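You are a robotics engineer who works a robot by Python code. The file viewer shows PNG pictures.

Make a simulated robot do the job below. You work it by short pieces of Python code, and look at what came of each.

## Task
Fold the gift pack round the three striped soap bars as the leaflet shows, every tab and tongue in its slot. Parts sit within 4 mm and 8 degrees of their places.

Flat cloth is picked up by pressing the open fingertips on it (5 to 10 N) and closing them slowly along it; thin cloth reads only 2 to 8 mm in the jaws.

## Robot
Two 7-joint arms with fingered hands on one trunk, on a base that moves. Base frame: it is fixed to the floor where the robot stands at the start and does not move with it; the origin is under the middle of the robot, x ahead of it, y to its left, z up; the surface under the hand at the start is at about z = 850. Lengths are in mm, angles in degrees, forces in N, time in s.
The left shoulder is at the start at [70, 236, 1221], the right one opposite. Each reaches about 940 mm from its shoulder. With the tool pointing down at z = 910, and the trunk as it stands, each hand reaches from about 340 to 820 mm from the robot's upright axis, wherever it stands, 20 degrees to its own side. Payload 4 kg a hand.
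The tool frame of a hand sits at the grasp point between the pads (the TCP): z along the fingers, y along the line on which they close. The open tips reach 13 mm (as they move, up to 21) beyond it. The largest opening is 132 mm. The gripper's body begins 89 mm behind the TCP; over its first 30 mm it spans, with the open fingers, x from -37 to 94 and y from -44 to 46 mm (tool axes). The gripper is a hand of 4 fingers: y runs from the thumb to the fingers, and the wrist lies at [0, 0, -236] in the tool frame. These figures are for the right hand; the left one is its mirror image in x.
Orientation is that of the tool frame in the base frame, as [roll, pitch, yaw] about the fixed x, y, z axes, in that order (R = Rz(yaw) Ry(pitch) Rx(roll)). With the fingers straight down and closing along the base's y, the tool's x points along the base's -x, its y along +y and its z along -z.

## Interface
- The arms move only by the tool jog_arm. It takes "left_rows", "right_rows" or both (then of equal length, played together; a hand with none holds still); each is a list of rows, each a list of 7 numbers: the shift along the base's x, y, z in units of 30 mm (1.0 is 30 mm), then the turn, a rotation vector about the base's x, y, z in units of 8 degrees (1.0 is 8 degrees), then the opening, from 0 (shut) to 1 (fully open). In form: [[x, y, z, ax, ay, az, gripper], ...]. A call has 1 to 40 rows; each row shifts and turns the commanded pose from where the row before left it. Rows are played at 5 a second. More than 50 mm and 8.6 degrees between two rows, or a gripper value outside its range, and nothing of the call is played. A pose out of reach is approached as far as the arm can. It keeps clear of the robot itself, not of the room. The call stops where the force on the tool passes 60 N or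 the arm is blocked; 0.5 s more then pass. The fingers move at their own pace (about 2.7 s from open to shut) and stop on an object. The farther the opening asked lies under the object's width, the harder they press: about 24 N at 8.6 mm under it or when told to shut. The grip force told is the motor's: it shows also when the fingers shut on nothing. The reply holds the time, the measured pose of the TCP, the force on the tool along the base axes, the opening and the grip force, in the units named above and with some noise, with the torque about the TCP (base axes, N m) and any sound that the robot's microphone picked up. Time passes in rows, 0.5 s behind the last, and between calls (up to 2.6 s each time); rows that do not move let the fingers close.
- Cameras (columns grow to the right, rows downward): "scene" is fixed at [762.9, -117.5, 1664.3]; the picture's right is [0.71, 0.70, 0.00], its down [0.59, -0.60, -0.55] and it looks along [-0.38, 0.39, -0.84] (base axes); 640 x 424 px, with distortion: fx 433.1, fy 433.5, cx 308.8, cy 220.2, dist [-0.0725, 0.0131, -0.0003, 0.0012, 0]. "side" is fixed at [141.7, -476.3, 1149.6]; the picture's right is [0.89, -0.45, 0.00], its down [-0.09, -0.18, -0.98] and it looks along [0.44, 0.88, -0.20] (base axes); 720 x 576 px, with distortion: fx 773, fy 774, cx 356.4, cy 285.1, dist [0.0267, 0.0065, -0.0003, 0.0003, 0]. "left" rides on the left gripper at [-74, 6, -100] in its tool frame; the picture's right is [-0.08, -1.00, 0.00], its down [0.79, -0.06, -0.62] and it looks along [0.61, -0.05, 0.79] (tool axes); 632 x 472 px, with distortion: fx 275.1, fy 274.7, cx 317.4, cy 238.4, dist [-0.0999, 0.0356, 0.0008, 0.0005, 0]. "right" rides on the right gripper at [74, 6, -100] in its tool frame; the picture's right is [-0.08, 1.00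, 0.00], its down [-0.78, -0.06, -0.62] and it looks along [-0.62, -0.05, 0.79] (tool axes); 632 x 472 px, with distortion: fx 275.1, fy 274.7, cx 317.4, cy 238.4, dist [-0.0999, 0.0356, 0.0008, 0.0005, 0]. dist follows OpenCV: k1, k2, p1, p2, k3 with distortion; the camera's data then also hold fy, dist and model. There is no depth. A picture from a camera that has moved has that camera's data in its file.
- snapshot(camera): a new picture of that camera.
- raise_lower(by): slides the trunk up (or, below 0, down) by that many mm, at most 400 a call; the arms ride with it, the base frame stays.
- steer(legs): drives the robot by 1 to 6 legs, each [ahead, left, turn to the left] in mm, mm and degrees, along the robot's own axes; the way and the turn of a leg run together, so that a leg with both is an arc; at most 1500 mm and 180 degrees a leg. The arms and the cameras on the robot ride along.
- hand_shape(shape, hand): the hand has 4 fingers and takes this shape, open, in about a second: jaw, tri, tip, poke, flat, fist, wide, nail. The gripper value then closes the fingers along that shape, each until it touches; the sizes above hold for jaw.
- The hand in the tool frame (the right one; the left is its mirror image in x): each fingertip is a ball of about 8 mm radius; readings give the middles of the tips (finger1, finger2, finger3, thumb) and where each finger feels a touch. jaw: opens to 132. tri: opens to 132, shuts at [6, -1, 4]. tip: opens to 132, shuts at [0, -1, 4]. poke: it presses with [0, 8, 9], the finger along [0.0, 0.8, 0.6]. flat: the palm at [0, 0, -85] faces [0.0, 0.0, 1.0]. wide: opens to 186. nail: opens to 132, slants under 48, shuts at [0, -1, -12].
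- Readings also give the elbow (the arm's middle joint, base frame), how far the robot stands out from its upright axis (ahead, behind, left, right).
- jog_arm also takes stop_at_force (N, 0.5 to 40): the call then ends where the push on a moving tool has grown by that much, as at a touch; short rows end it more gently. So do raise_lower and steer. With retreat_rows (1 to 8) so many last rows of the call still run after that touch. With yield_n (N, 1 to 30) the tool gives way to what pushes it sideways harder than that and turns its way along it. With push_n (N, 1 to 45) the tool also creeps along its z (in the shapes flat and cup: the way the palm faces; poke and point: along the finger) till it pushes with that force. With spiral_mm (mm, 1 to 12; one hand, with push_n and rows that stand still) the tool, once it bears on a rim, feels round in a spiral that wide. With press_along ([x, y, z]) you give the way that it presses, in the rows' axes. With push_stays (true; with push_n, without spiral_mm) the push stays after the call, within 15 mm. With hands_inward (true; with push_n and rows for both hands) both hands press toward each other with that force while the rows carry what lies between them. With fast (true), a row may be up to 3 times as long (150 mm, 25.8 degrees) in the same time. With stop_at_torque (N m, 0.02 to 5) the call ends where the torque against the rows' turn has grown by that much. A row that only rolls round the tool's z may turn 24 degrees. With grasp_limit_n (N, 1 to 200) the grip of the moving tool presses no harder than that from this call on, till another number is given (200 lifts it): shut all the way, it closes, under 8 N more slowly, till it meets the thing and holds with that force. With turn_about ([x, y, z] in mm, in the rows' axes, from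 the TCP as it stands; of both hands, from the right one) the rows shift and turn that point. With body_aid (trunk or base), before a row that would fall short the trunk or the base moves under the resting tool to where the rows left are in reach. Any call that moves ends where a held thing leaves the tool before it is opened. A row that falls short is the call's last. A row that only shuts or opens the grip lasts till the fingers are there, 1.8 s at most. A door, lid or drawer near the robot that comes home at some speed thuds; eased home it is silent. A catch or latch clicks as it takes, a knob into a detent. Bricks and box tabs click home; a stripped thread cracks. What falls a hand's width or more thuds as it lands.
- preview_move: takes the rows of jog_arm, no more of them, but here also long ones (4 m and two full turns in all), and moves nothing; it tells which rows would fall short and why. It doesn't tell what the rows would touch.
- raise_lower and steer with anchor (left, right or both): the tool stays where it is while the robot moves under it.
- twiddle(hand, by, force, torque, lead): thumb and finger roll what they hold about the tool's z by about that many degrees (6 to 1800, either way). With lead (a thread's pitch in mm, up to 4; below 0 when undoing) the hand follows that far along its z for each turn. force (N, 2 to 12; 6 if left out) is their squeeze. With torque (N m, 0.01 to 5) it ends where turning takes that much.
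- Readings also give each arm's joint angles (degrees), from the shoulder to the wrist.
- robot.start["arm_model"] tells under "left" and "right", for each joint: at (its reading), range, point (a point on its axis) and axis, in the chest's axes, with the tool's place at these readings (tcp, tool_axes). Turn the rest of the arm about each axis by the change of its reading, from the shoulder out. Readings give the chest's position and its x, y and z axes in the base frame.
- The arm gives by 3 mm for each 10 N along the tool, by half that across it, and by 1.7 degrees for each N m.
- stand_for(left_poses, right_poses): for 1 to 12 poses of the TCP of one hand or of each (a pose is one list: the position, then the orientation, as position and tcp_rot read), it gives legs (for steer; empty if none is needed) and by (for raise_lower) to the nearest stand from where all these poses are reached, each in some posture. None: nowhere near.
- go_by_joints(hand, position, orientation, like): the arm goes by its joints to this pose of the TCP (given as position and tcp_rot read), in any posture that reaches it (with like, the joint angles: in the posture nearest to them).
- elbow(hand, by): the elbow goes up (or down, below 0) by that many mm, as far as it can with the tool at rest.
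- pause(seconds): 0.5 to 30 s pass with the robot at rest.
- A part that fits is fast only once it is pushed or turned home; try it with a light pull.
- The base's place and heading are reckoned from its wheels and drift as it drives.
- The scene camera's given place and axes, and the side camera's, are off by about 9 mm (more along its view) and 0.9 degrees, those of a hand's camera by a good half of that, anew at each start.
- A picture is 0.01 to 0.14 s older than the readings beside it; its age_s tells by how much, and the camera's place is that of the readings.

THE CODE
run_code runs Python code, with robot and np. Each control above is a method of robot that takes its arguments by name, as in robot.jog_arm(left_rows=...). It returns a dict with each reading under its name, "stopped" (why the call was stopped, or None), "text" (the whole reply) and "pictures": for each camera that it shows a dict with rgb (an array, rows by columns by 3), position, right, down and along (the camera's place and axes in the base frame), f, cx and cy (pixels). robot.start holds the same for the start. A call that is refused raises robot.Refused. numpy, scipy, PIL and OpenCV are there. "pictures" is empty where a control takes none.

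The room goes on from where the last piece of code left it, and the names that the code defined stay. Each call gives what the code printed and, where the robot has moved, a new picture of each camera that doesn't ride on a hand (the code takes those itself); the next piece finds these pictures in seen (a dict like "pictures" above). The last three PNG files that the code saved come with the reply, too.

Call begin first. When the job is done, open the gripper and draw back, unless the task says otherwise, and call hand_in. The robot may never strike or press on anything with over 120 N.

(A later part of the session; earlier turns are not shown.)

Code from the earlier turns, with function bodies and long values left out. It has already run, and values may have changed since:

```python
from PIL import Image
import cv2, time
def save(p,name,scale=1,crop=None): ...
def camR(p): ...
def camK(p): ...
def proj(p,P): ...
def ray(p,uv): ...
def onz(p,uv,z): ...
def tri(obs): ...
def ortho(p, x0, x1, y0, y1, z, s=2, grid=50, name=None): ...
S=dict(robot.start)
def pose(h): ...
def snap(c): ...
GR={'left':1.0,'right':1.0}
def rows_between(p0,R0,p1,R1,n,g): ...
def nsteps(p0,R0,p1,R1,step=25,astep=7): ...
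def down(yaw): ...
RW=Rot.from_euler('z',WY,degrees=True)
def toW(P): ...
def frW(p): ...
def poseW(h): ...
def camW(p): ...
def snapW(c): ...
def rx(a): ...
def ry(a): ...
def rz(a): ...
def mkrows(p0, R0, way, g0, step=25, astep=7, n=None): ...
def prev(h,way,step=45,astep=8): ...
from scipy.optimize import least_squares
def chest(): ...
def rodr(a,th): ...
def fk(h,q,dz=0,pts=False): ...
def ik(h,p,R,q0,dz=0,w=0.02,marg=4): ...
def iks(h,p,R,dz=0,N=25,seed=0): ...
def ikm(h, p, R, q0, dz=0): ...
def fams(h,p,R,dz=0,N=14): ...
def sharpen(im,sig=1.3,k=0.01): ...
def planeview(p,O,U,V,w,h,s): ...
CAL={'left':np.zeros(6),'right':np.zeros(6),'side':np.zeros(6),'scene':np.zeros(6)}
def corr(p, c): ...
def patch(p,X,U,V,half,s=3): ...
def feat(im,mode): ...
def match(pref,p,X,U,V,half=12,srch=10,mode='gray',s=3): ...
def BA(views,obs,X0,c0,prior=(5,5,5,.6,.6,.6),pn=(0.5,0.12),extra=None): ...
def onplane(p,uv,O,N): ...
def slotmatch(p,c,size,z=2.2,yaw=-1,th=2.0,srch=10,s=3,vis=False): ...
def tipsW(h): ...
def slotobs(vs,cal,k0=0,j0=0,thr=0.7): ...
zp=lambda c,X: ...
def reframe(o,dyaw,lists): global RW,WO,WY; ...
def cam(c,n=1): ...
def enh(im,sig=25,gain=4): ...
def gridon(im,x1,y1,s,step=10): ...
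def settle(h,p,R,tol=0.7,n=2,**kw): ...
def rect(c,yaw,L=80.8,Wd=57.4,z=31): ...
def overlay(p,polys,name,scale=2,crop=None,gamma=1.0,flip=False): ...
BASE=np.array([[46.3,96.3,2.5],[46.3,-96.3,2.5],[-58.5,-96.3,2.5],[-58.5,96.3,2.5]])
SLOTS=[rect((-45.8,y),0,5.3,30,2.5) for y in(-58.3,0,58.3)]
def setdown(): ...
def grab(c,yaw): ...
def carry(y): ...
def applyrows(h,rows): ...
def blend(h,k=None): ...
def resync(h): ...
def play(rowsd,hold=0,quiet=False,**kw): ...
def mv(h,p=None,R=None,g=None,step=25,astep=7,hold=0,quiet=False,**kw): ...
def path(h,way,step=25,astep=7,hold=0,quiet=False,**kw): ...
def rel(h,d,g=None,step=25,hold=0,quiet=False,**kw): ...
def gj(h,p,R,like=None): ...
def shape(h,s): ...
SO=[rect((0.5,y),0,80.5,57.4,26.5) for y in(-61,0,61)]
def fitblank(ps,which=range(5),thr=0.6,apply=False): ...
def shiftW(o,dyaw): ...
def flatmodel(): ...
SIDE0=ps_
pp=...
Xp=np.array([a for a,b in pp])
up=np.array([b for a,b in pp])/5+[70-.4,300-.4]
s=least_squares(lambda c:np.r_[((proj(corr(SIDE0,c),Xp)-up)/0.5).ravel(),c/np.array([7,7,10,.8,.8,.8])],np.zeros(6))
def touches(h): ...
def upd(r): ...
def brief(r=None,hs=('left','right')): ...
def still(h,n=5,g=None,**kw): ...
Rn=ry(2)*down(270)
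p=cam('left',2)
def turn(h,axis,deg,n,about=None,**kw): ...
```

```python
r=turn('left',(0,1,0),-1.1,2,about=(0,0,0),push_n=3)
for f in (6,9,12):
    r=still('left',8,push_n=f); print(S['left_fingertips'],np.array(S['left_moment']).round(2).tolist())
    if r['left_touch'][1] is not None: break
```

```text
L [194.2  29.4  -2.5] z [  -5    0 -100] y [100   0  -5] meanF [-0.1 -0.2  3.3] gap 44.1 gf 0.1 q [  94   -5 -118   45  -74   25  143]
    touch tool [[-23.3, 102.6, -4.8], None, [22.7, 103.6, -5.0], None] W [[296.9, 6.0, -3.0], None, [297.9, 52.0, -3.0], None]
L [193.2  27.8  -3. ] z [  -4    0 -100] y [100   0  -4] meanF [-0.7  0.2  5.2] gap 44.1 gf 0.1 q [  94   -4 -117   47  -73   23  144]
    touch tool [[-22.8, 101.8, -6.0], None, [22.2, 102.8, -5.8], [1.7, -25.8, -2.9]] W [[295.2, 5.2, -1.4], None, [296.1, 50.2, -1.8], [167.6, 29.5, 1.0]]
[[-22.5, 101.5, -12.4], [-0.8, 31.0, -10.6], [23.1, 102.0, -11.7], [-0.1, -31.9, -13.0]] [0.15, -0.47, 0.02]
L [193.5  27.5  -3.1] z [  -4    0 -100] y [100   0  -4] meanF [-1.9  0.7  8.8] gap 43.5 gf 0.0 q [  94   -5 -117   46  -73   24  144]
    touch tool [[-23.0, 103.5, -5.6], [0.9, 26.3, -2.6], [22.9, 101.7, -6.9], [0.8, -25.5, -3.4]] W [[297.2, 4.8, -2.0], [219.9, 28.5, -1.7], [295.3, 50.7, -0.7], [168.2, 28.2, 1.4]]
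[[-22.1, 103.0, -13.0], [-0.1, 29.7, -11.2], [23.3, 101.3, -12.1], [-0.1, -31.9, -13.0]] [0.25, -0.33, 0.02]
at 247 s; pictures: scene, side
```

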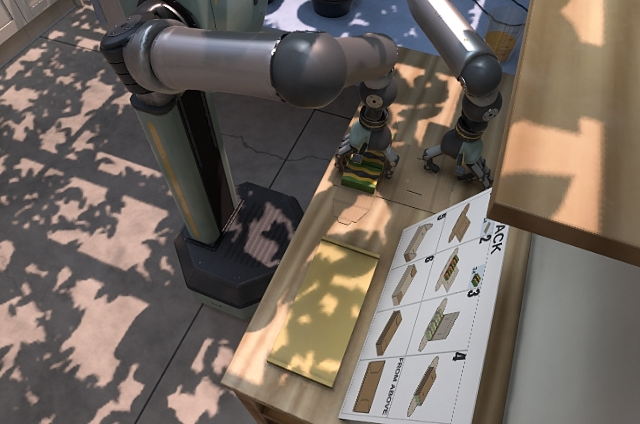

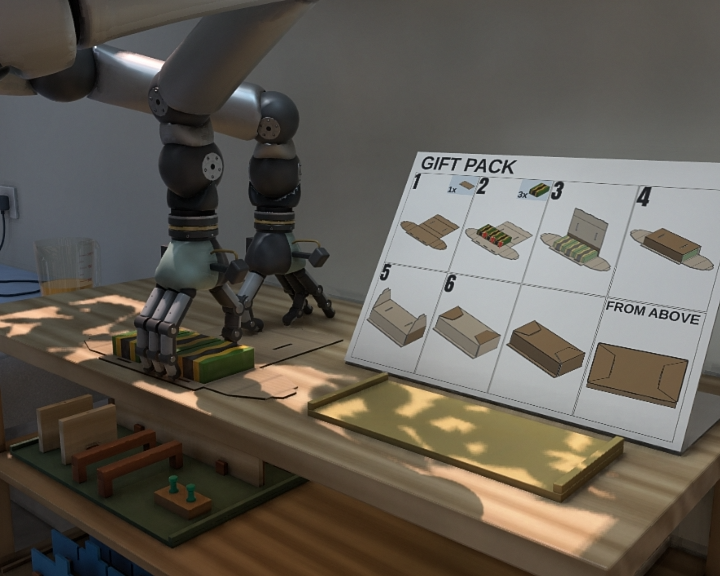

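```python
def rowW(d=(0,0,0),w=(0,0,0),g=0.3): return [float(x) for x in RW.apply(np.array(d,float))/30]+[float(x) for x in RW.apply(np.array(w,float))/8]+[float(g)]
rows=[]
for g in (0.31,0.28,0.25): rows+=[rowW((-1,0,0),g=g)]*2
r=play({'left':rows},hold=3,push_n=9,grasp_limit_n=10); print(S['left_fingertips']); brief(r,('right',))
p=cam('left',2); overlay(p,list(tipsW('left')),'a.png',4,(130,100,470,320),gamma=0.7)
save(cam('side',3),'b.png',6,(200,270,380,380))
```

```text
L [192.   29.2  -4. ] z [  -3   -1 -100] y [100   0  -3] meanF [ 6.5 -0.3  8.6] gap 34.4 gf 4.9 q [  94   -3 -116   50  -73   21  146]
    touch tool [[-23.0, 102.5, -5.1], [0.3, 20.3, -5.2], [22.2, 102.6, -4.9], [0.3, -24.8, -4.0]] W [[294.6, 6.2, -2.0], [212.4, 29.6, 0.6], [294.7, 51.4, -2.4], [167.3, 29.6, 0.8]]
[[-23.1, 100.6, -10.6], [0.2, 24.8, -10.7], [23.3, 101.3, -12.1], [0.1, -26.3, -14.1]]
R [  2.4 -30.2  14.3] z [  -1    0 -100] y [-100    0    1] meanF [ 0.8 -0.2  7.7] gap 91.5 gf 0.0 q [ 109   14 -120  110  -60    9    3]
    touch tool [None, [1.2, 57.8, 13.5], [-22.7, 56.5, 13.8], None] W [None, [-55.5, -31.4, 1.3], [-54.3, -7.5, 1.1], None]
at 250 s; pictures: scene, side, a.png, b.png
```

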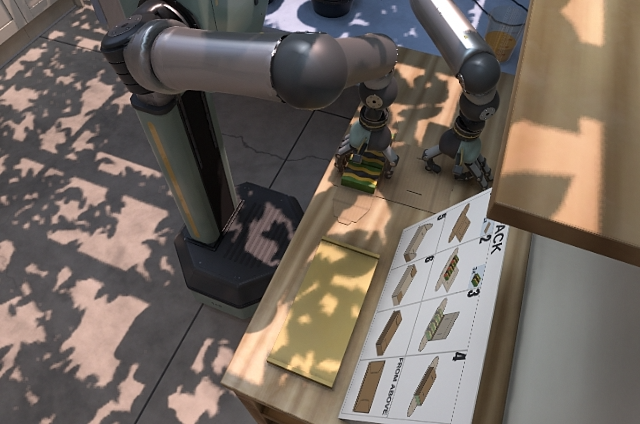

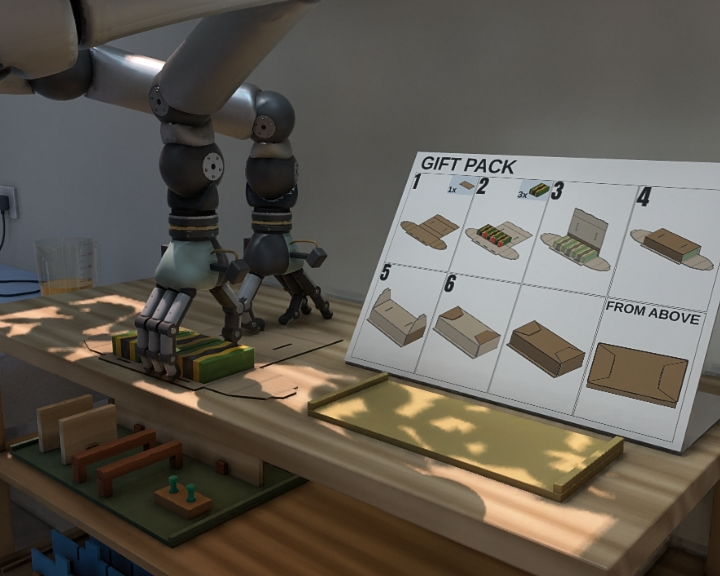

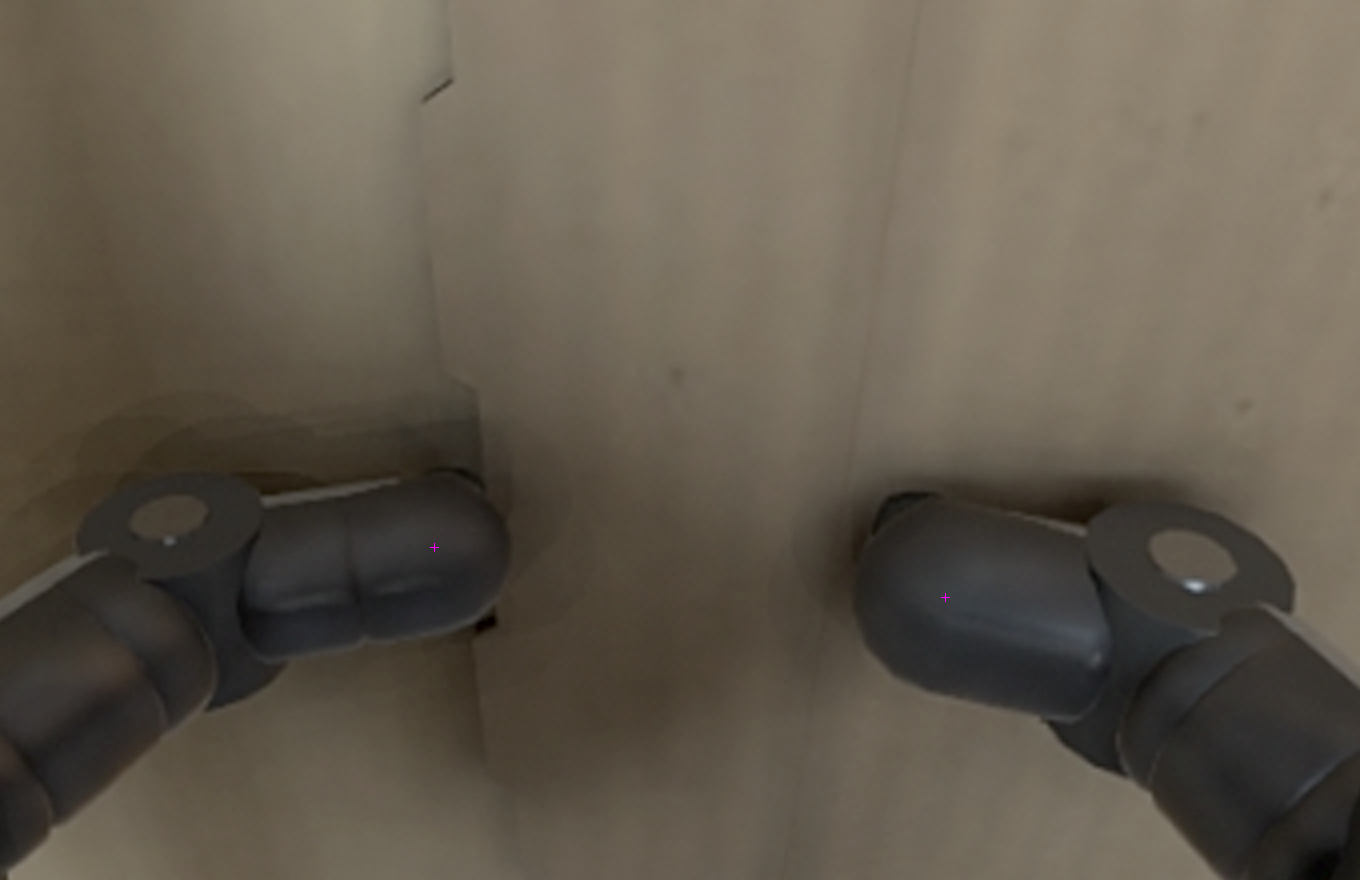

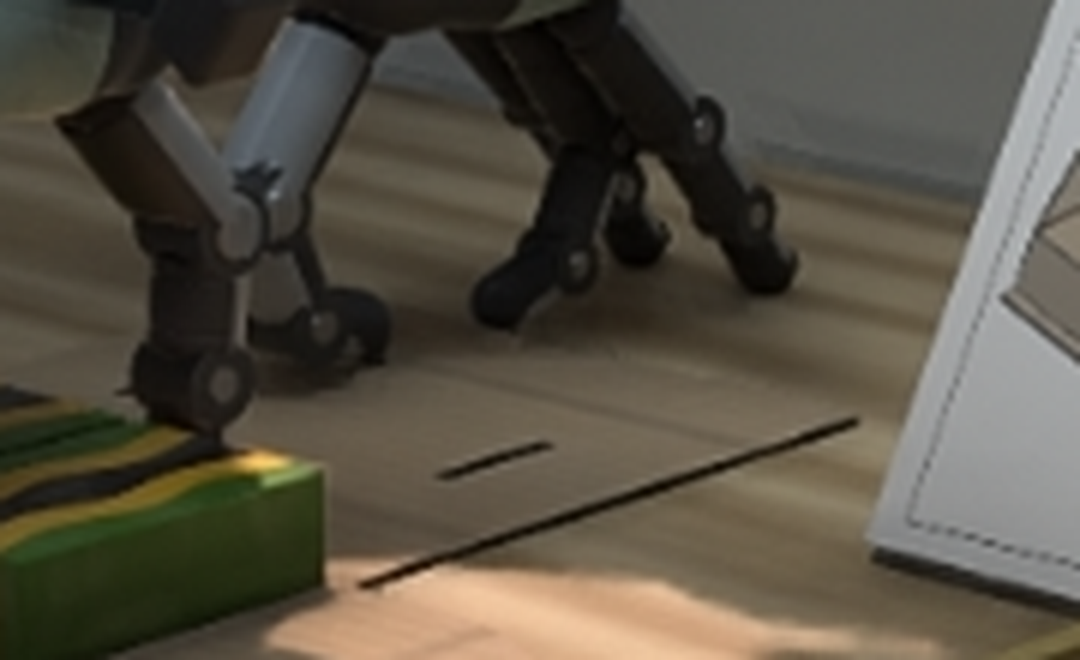

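```python
r=turn('left',(0,1,0),-9,9,about=(-25,0,4),push_n=6); print(S['left_fingertips']); brief(r,('right',))
p=cam('left',2); overlay(p,list(tipsW('left')),'a.png',4,(130,100,470,320),gamma=0.7)
save(cam('side',3),'b.png',6,(200,270,380,380))
```

```text
L [188.3  29.5  -2.3] z [  10   -1 -100] y [100   0  10] meanF [4.1 0.8 6.6] gap 34.5 gf 4.8 q [  95    4 -112   65  -69    8  154]
    touch tool [[-22.8, 85.2, 8.3], [0.1, 21.7, -2.2], [22.7, 82.5, 7.9], [0.6, -25.6, -5.6]] W [[273.9, 6.9, -1.9], [209.6, 29.6, 2.0], [271.1, 52.4, -2.1], [162.2, 30.0, 0.7]]
[[-22.7, 85.8, 1.0], [-0.3, 25.9, -9.3], [23.1, 83.0, 0.9], [-0.4, -24.3, -15.2]]
R [  2.6 -30.1  14.4] z [   0    0 -100] y [-100    0    0] meanF [ 0.3 -0.9  8. ] gap 92.0 gf 0.0 q [ 109   13 -120  110  -60    9    3]
    touch tool [None, [-0.5, 56.9, 13.9], [-23.2, 58.1, 14.3], [0.1, -62.0, 12.8]] W [None, [-54.4, -29.8, 0.7], [-55.7, -7.1, 0.3], [64.5, -29.9, 1.4]]
at 253 s; pictures: scene, side, a.png, b.png
```

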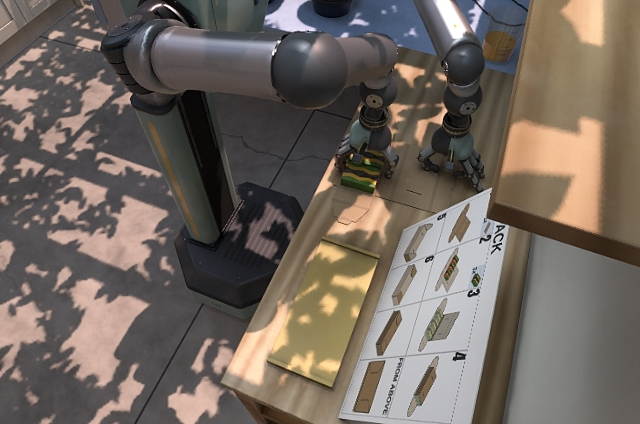

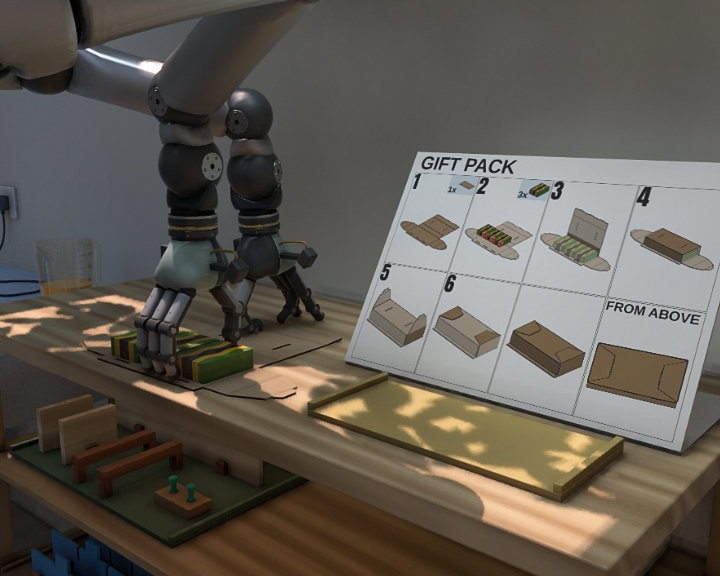

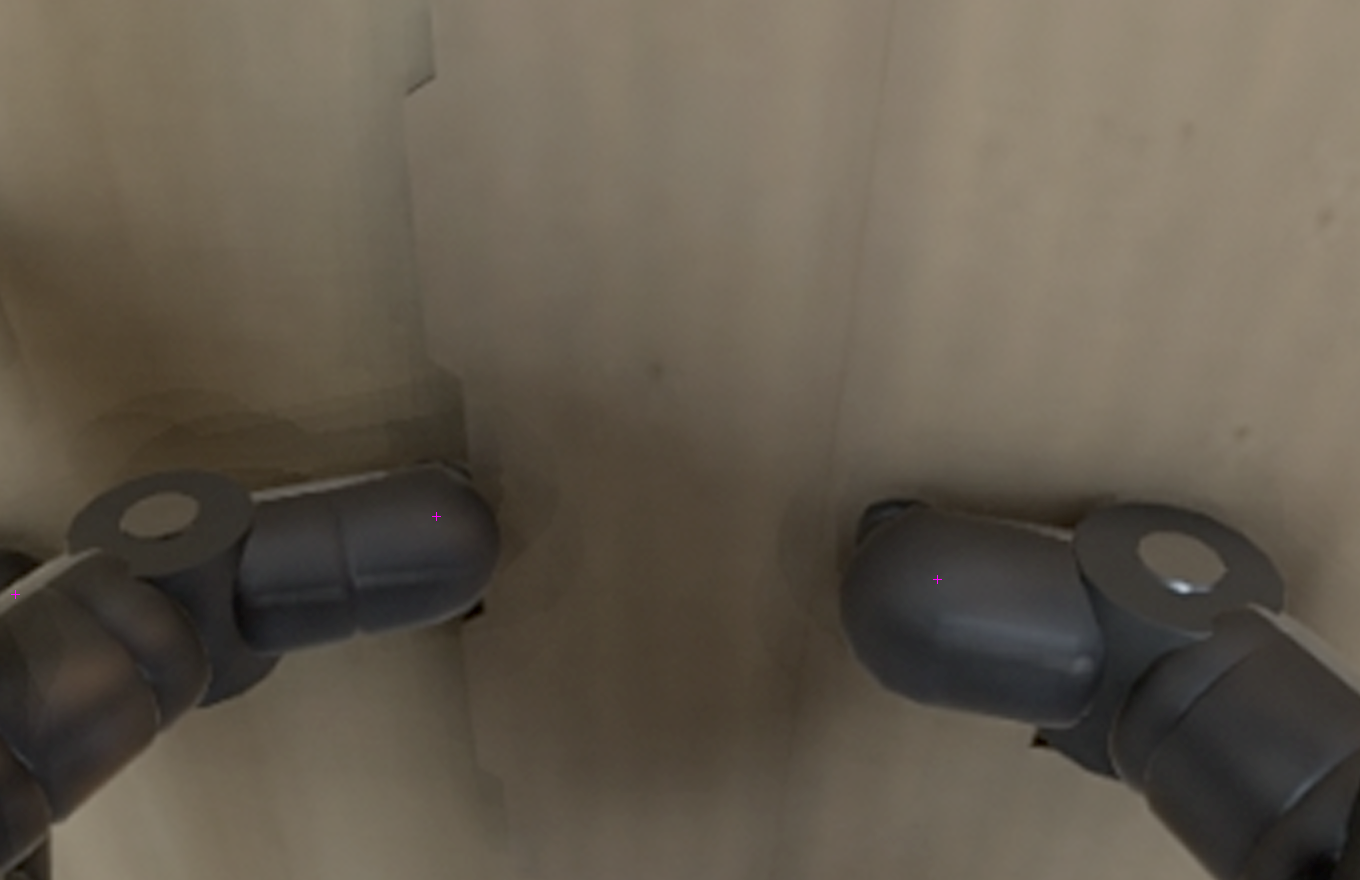

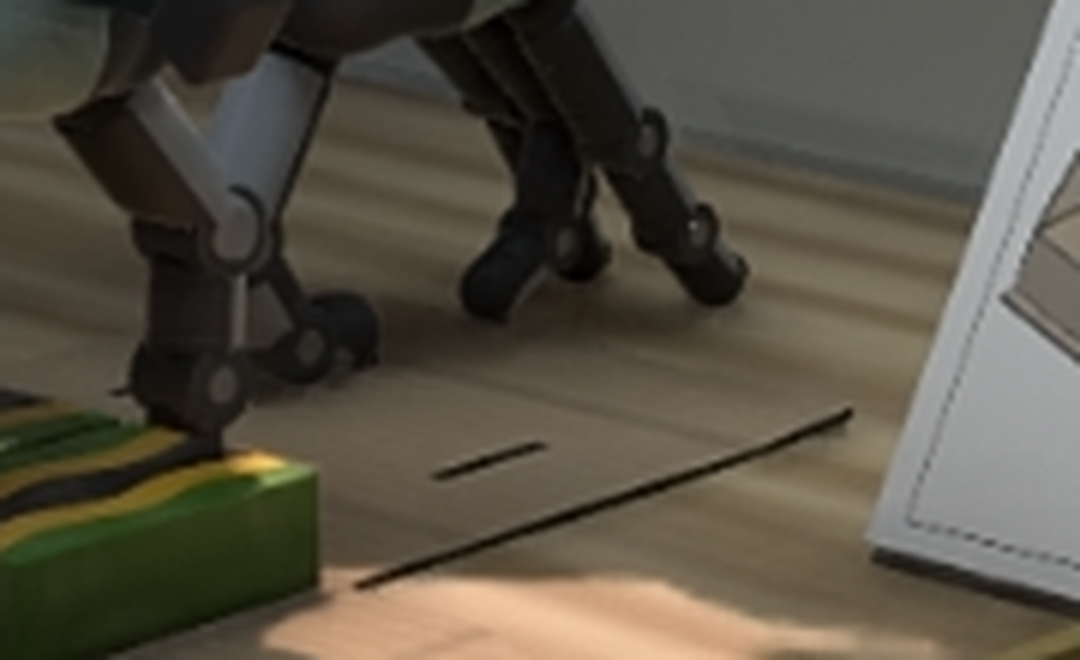

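```python
r=turn('left',(0,1,0),-8,8,about=(-24,0,3),push_n=5); print(S['left_fingertips']); brief(r,('right',))
p=cam('left',2); overlay(p,list(tipsW('left')),'a.png',4,(130,100,470,320),gamma=0.7)
save(cam('side',3),'b.png',6,(200,270,380,380))
```

```text
L [187.2  30.2   2.6] z [ 15   0 -99] y [99  1 15] F [ 2.4 -0.1  4.9] gap 31.0 gf 0.0 q [  96    6 -111   70  -69    4  157]
    touch tool [None, None, None, [0.5, -25.4, -4.1]] W [None, None, None, [161.4, 30.6, 2.8]]
STOPPED stopped in row 6 (left hand): the held thing left the tool; the commanded pose is now the measured one
[[-23.2, 101.9, -13.0], [0.7, 24.3, -10.8], [22.6, 100.5, -11.2], [-0.5, -24.9, -13.2]]
R [  2.7 -30.   14.5] z [  -1    0 -100] y [-100    0    1] F [-0.5 -0.1  7.3] gap 92.0 gf 0.0 q [ 109   13 -120  110  -60    9    3]
    touch tool [None, [-0.2, 57.7, 15.1], [-22.5, 56.5, 14.1], None] W [None, [-55.1, -30.0, -0.3], [-54.0, -7.7, 0.6], None]
STOPPED stopped in row 6 (left hand): the held thing left the tool; the commanded pose is now the measured one
at 254 s; pictures: scene, side, a.png, b.png
```

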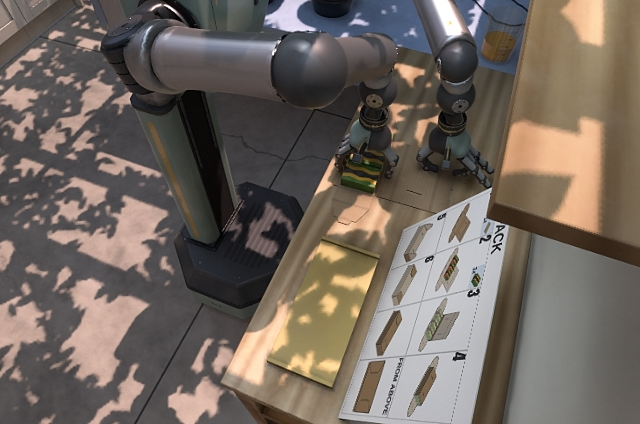

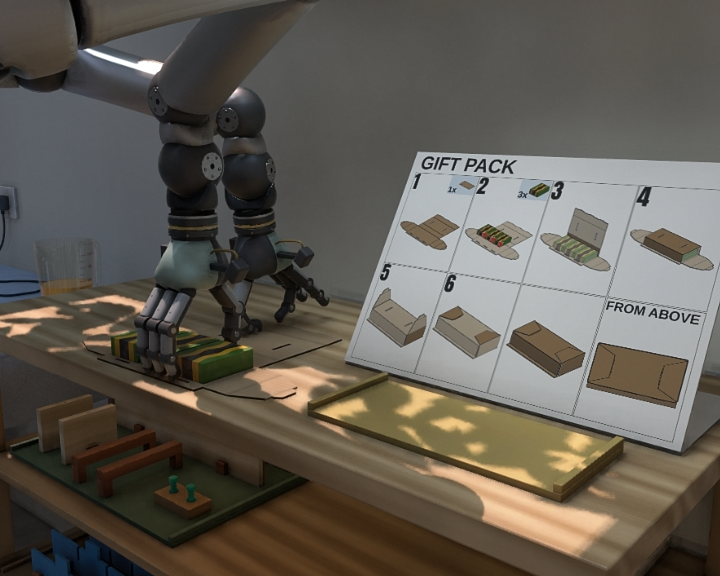

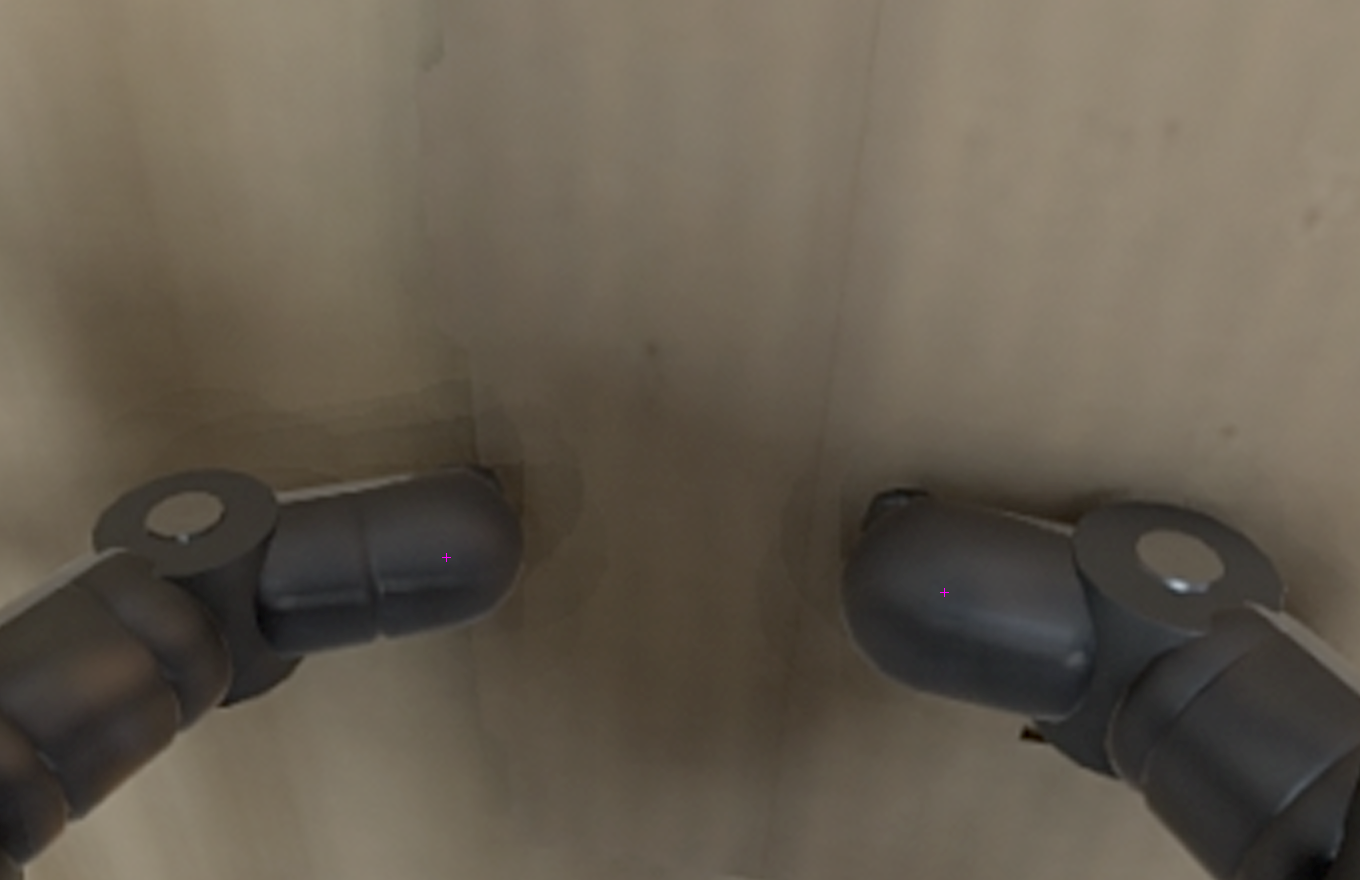

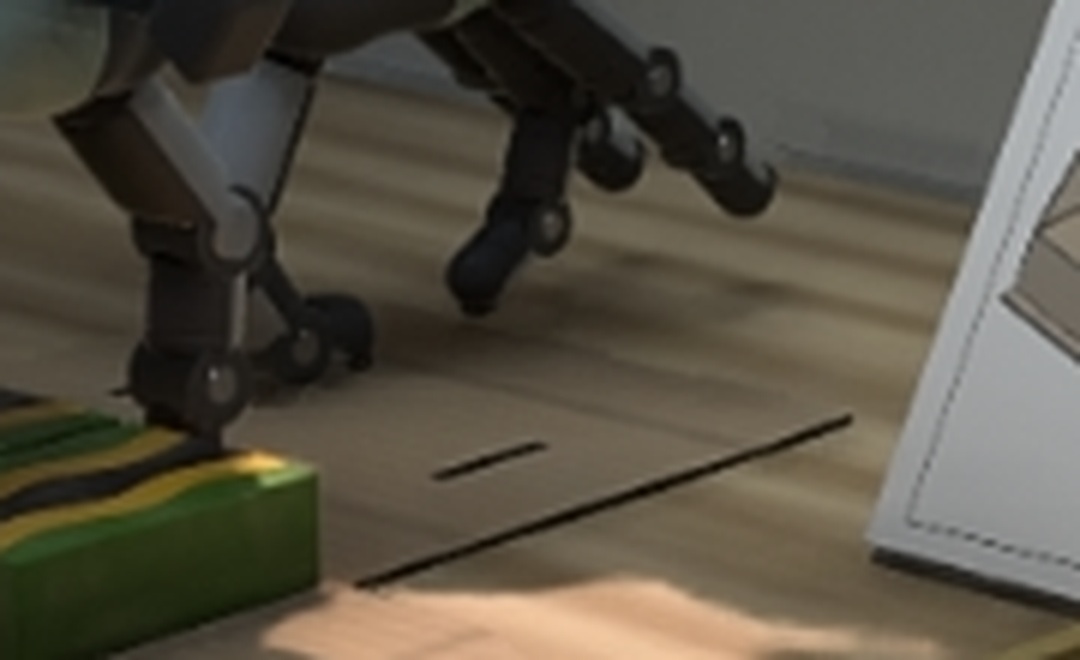

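```python
rel('left',(0,0,25),g=0.34,step=8,quiet=True)
mv('left',(170,60,70),down(270),quiet=True)
rel('right',(0,0,60),step=10,quiet=True)
mv('right',(-20,-260,110),down(38),quiet=True)
ims=[]
for sh,g in [('poke',1.0),('flat',1.0),('fist',1.0),('jaw',1.0),('jaw',0.4),('jaw',0.0)]:
    shape('right',sh); still('right',8,g=g,quiet=True); print(sh,g,S['right_fingertips'])
    p=cam('side'); u,v=proj(p,poseW('right')[0]).astype(int)
    ims.append(cv2.resize(np.clip((p['rgb'][v-140:v+35,u-115:u+115]/255.)**0.6*255,0,255).astype(np.uint8),None,fx=2,fy=2,interpolation=cv2.INTER_CUBIC))
Image.fromarray(np.vstack([np.hstack(ims[:3]),np.hstack(ims[3:])])).save('a.png')
shape('left','jaw')
ps=[]
for p_ in [(100,40,100),(30,10,100),(10,0,110)]:
    mv('left',p_,down(180),hold=1,quiet=True); ps.append(cam('left'))
o,dy=fitblank(ps,(3,4))
overlay(ps[-1],SO+SLOTS+[BASE],'b.png',3,(100,0,560,260),flip=True)
```

```text
poke 1.0 [[23.0, 11.5, -33.0], [-0.1, 11.4, -33.0], [-23.1, 11.3, -33.1], [0.1, 1.0, 3.1]]
flat 1.0 [[23.0, 9.7, 14.1], [0.0, 33.2, 16.4], [-23.3, 10.1, 15.4], [-0.7, 20.5, 0.7]]
fist 1.0 [[23.3, -39.6, -98.4], [-0.1, -4.7, 5.7], [-22.6, -39.7, -102.5], [0.0, -11.9, -0.3]]
jaw 1.0 [[22.5, 73.4, 5.1], [-1.7, 72.7, 6.1], [-23.0, 74.4, 5.1], [-0.3, -75.2, 4.4]]
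jaw 0.4 [[22.4, 34.0, 4.7], [-0.2, 33.7, 5.5], [-23.4, 33.9, 4.3], [-0.2, -36.5, 3.6]]
jaw 0.0 [[23.6, -1.8, 2.9], [-0.3, 6.9, 6.4], [-23.0, -1.1, 3.2], [-0.2, -6.2, 3.4]]
  slot 3 [-2.1 -0.2] 0.87
  slot 4 [-1.9 -0.1] 0.93
  slot 3 [-3.4 -0.6] 0.88
  slot 4 [-3.3  0.1] 0.93
  slot 3 [-2.6 -0.2] 0.9
  slot 4 [-2.   0.7] 0.91
blank offset [-2.6 -0.4] yaw 0.17
at 290 s; pictures: scene, side, a.png, b.png
```

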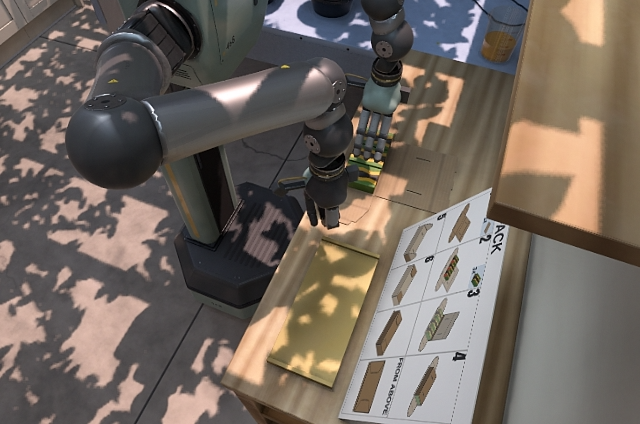

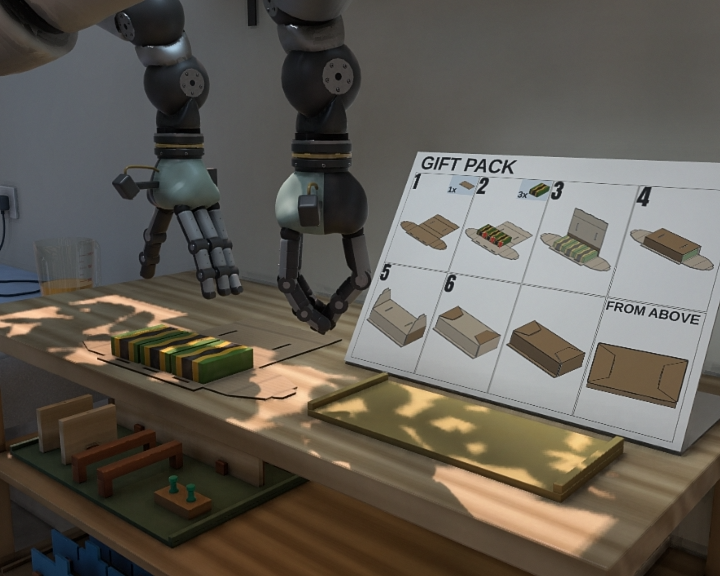

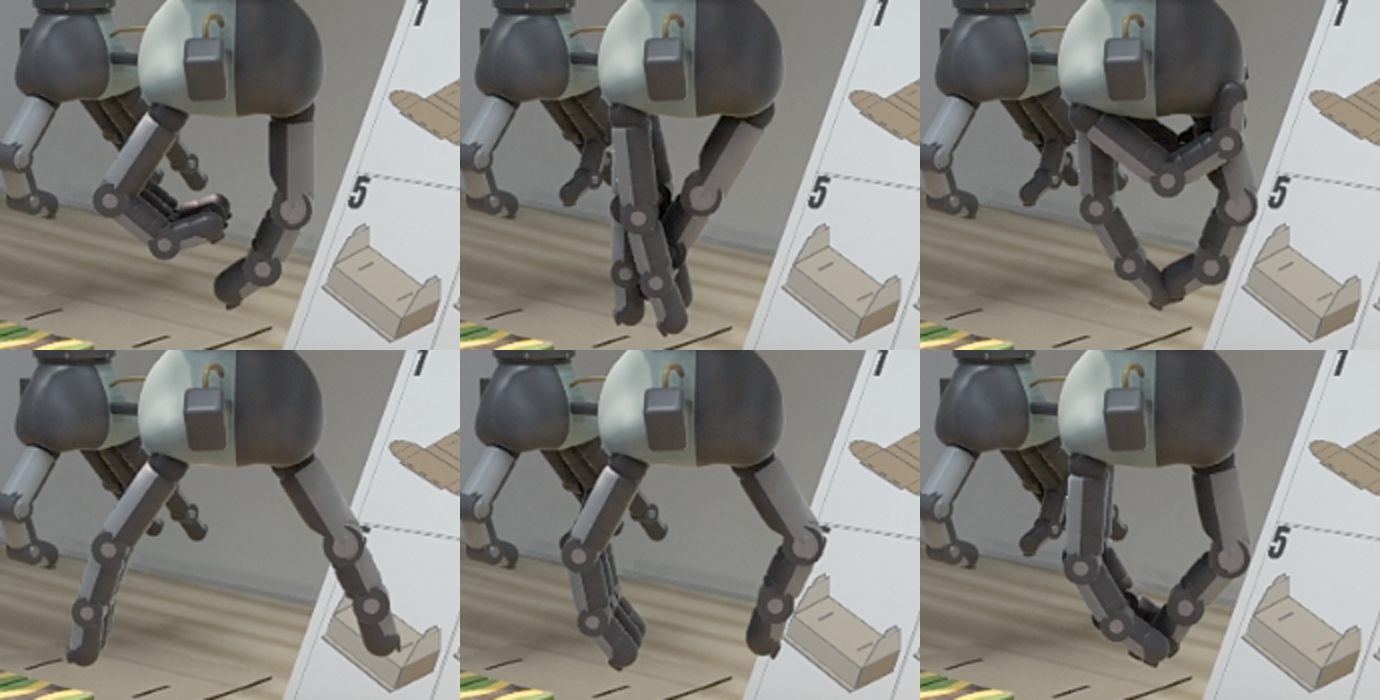

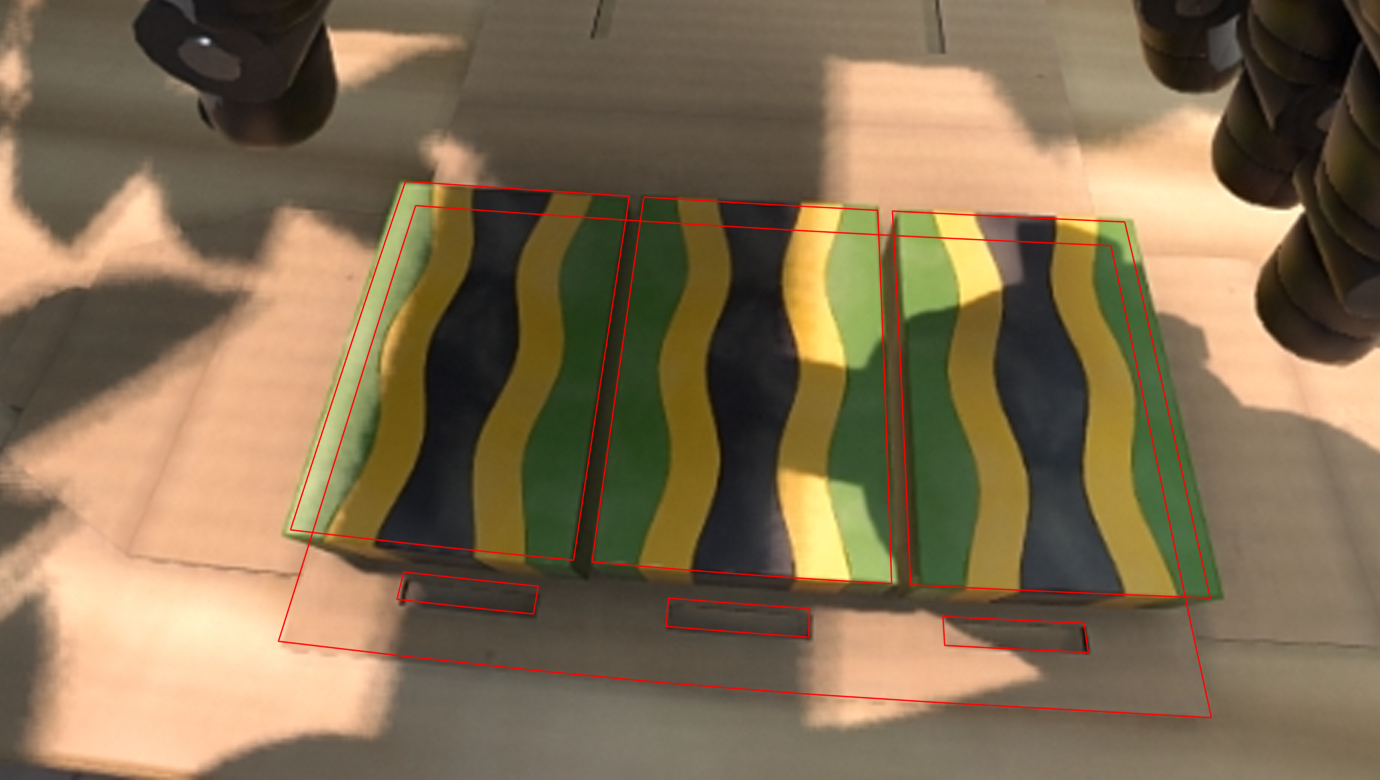

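```python
shiftW((-1.8,-0.2,-1.5),0)
shape('left','flat'); still('left',4,quiet=True); print(S['left_fingertips'])
Rf=ry(-7)*down(270)
prev('left',[((120,100,100),down(225),None),((214,30,45),Rf,None)])
path('left',[((120,100,100),down(225),None),((214,30,45),Rf,None)])
shape('right','jaw')
path('right',[((-10,-100,100),down(0),1.0),((-10,0,70),down(0),None)],quiet=True)
mv('right',(-10,0,48),down(0),step=6,stop_at_force=3,quiet=True)
r=rel('right',(0,0,-12),step=1.5,stop_at_force=2)
r=still('right',10,push_n=15,push_stays=True)
print(tipsW('left'))
```

```text
[[-22.6, 8.4, 13.8], [-0.2, 34.9, 16.1], [22.7, 13.0, 15.6], [0.0, 24.1, 0.2]]
PREVIEW 12 rows: every row is in reach
left fingertips at the last pose, as now bent (base frame): [[577.0, 562.0, 882.0], [591.0, 593.0, 883.0], [562.0, 606.0, 882.0], [580.0, 588.0, 898.0]]
L [214.5  29.2  46.2] z [ 12   0 -99] y [99  0 12] F [ 0.4 -0.2  0.1] gap 0.0 gf 0.1 q [ 102    2 -116   62  -68   16  154]
R [-11.3  -2.4  40.5] z [   0    0 -100] y [  1 100   0] F [0.1 0.1 0. ] gap 132.1 gf 0.0 q [ 107   12 -112  111  -67    9   97]
STOPPED stopped in row 7 (right hand): the force on the tool changed by as much as was asked; the commanded pose now l
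R [-10.6  -1.2  39.3] z [   0    0 -100] y [  0 100   0] meanF [-1.1 -1.8 13.3] gap 131.8 gf 0.0 q [ 106   12 -112  111  -67    8   97]
    touch tool [[22.5, 74.0, 10.0], [-0.4, 74.4, 10.6], [-22.6, 74.3, 11.4], [0.5, -76.0, 11.1]] W [[-32.9, 72.9, 29.5], [-10.0, 73.2, 29.0], [12.2, 73.1, 28.2], [-11.3, -77.1, 27.9]]
[[223.7   7.6  31.9]
 [252.2  30.1  32.6]
 [228.7  52.9  30.6]
 [240.   30.6  48.6]]
at 306 s; pictures: scene, side
```

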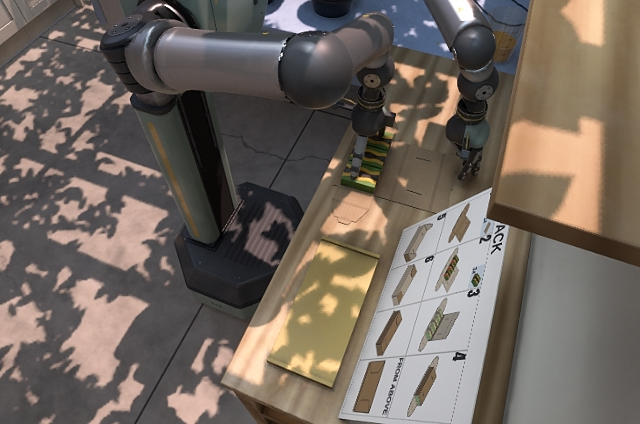

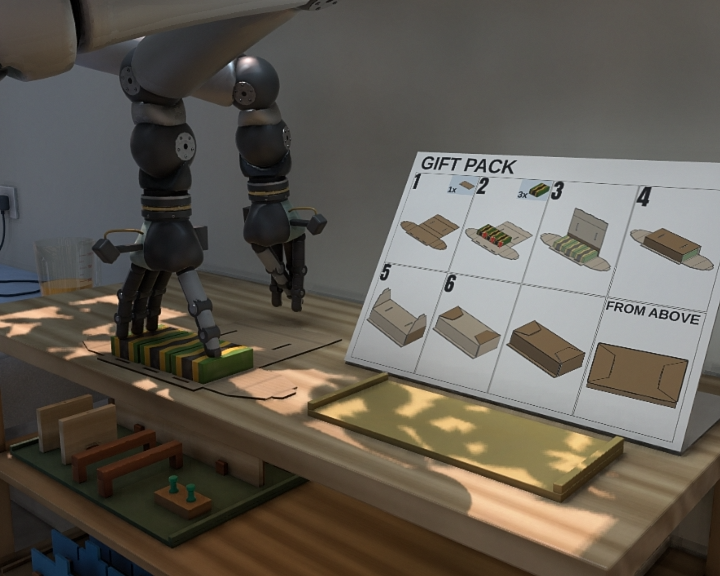

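```python
mv('left',(219,28,28),Rf,step=6,quiet=True)
r=rel('left',(0,0,-12),step=1.2,stop_at_force=1.5); print(tipsW('left'))
r=still('left',4)
r=rel('left',(-10,0,0),step=0.8,stop_at_force=3); r=still('left',4); print(tipsW('left'))
p=cam('left',2); overlay(p,list(tipsW('left')),'a.png',3,(100,60,520,340),gamma=0.7)
```

```text
L [218.6  28.5  21.6] z [ 13   0 -99] y [99  0 13] F [0.6 0.5 0.1] gap 0.0 gf 0.1 q [  98    0 -117   59  -67   15  153]
    touch tool [[-23.2, 13.0, 23.4], None, None, None] W [[234.3, 5.2, 0.1], None, None, None]
STOPPED stopped in row 9 (left hand): the force on the tool changed by as much as was asked; the commanded pose now li
[[228.5   5.8   9. ]
 [257.   28.3   9.7]
 [233.5  51.1   7.7]
 [244.8  28.9  25.7]]
L [218.6  28.6  21.6] z [ 13   0 -99] y [99  0 13] meanF [-0.2 -0.   0.9] gap 0.0 gf 0.1 q [  98    0 -117   59  -67   15  153]
    touch tool [[-22.7, 13.5, 22.6], None, None, None] W [[234.7, 5.8, 0.9], None, None, None]
L [208.7  28.5  20.9] z [ 12   0 -99] y [99  0 12] F [ 0.9 -0.   1. ] gap 0.0 gf 0.1 q [  99    2 -116   62  -67   13  154]
    touch tool [[-23.0, 7.6, 21.5], None, [23.3, 9.5, 21.4], None] W [[218.8, 5.5, 0.5], None, [220.9, 51.7, 0.8], None]
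L [208.6  28.4  20.9] z [ 13   0 -99] y [99  0 13] meanF [1.  0.3 1.4] gap 125.9 gf 0.1 q [  99    2 -116   62  -67   13  154]
    touch tool [[-23.4, 4.3, 19.5], None, [22.5, 10.9, 21.7], None] W [[215.2, 5.0, 2.1], None, [222.2, 50.9, 0.7], None]
[[219.3   5.1   8. ]
 [247.1  28.3   9. ]
 [220.1  51.9   7.6]
 [234.9  28.8  25. ]]
at 315 s; pictures: scene, side, a.png
```

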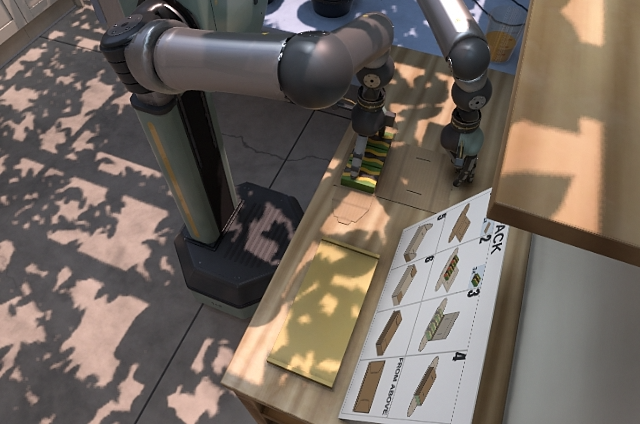

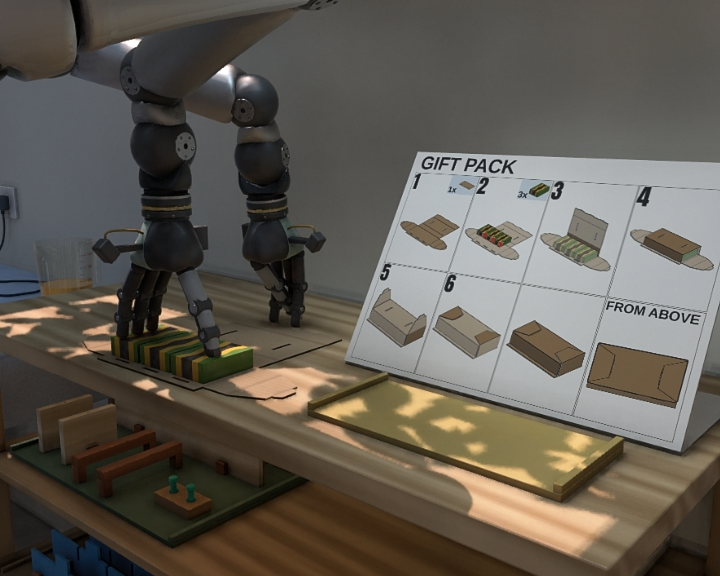

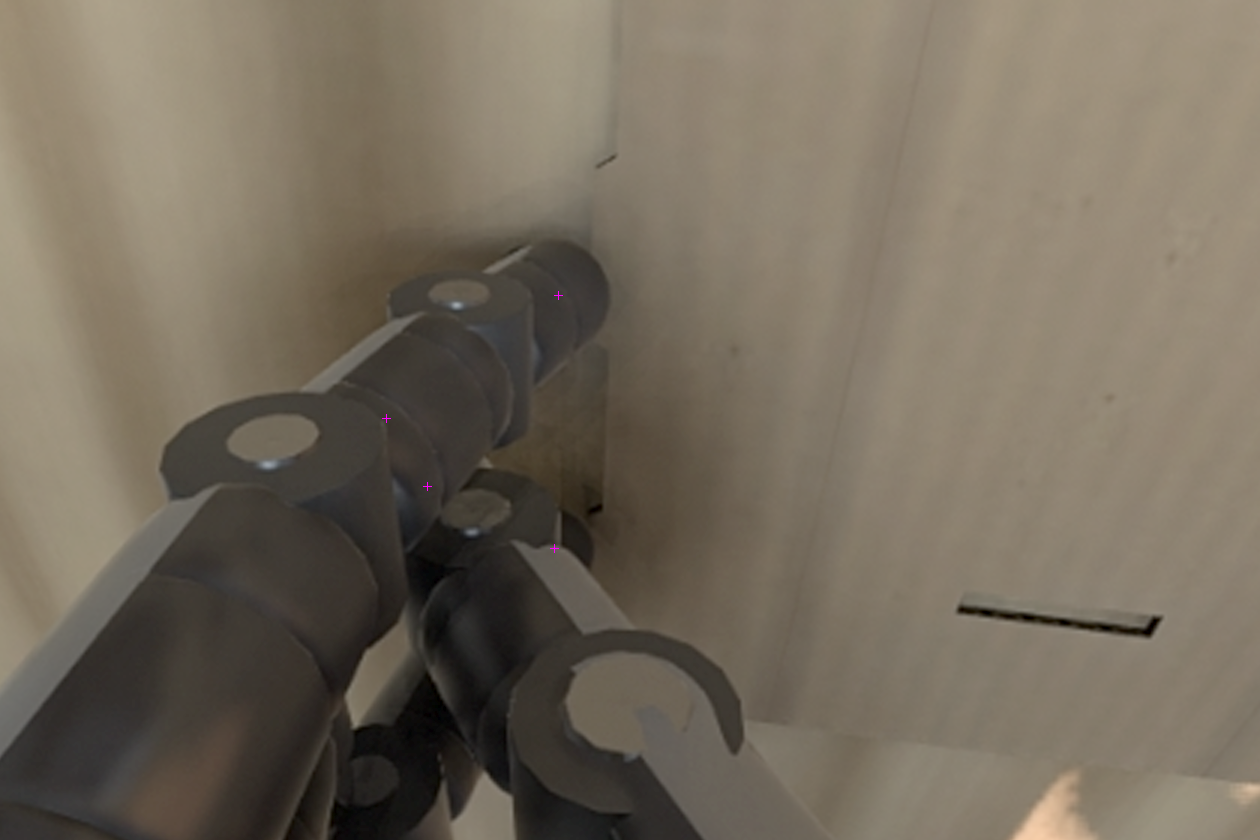

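```python
r=rel('left',(-6,0,0),step=0.7,stop_at_force=4); r=still('left',4); print(tipsW('left'))
r=rel('left',(-1,0,6),step=1,hold=3); print(tipsW('left')); brief(r,('right',))
save(cam('side',3),'b.png',6,(200,270,380,380))
```

```text
L [201.8  27.4  23. ] z [ 13   0 -99] y [99  0 13] F [ 1.3 -0.5  2.1] gap 0.0 gf 0.1 q [  99    2 -116   65  -67   12  155]
    touch tool [[-22.5, 5.9, 21.0], None, [22.8, 8.4, 20.8], None] W [[210.2, 4.8, 2.9], None, [212.8, 50.1, 3.4], None]
L [201.2  27.3  22.7] z [ 12   0 -99] y [99  0 12] meanF [ 0.7 -0.1  3. ] gap 126.0 gf 0.1 q [  99    2 -116   65  -67   12  155]
    touch tool [[-23.8, 8.7, 20.4], None, [23.6, 6.6, 21.0], None] W [[212.3, 3.4, 3.5], None, [210.5, 50.9, 2.7], None]
[[210.6   4.7  10.5]
 [239.7  27.1  10.8]
 [210.9  49.2   9.9]
 [227.5  27.7  26.8]]
L [201.5  28.1  28.4] z [ 12   0 -99] y [99  0 12] meanF [-0.3  0.  -0.3] gap 126.0 gf 0.0 q [ 100    3 -115   65  -68   12  156]
[[211.9   4.9  15.9]
 [239.9  27.9  16.5]
 [213.   50.7  15.2]
 [227.8  28.5  32.5]]
R [-10.4  -1.   39.3] z [   0    0 -100] y [  1 100   0] meanF [-0.6 -2.4 14.9] gap 130.8 gf 0.2 q [ 106   12 -112  111  -67    8   97]
    touch tool [[22.4, 74.6, 11.1], [0.2, 74.8, 10.7], [-22.8, 73.6, 10.6], [-0.4, -75.9, 11.0]] W [[-32.4, 73.8, 28.3], [-10.2, 73.9, 28.7], [12.8, 72.5, 28.9], [-10.5, -76.8, 28.2]]
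at 320 s; pictures: scene, side, b.png
```

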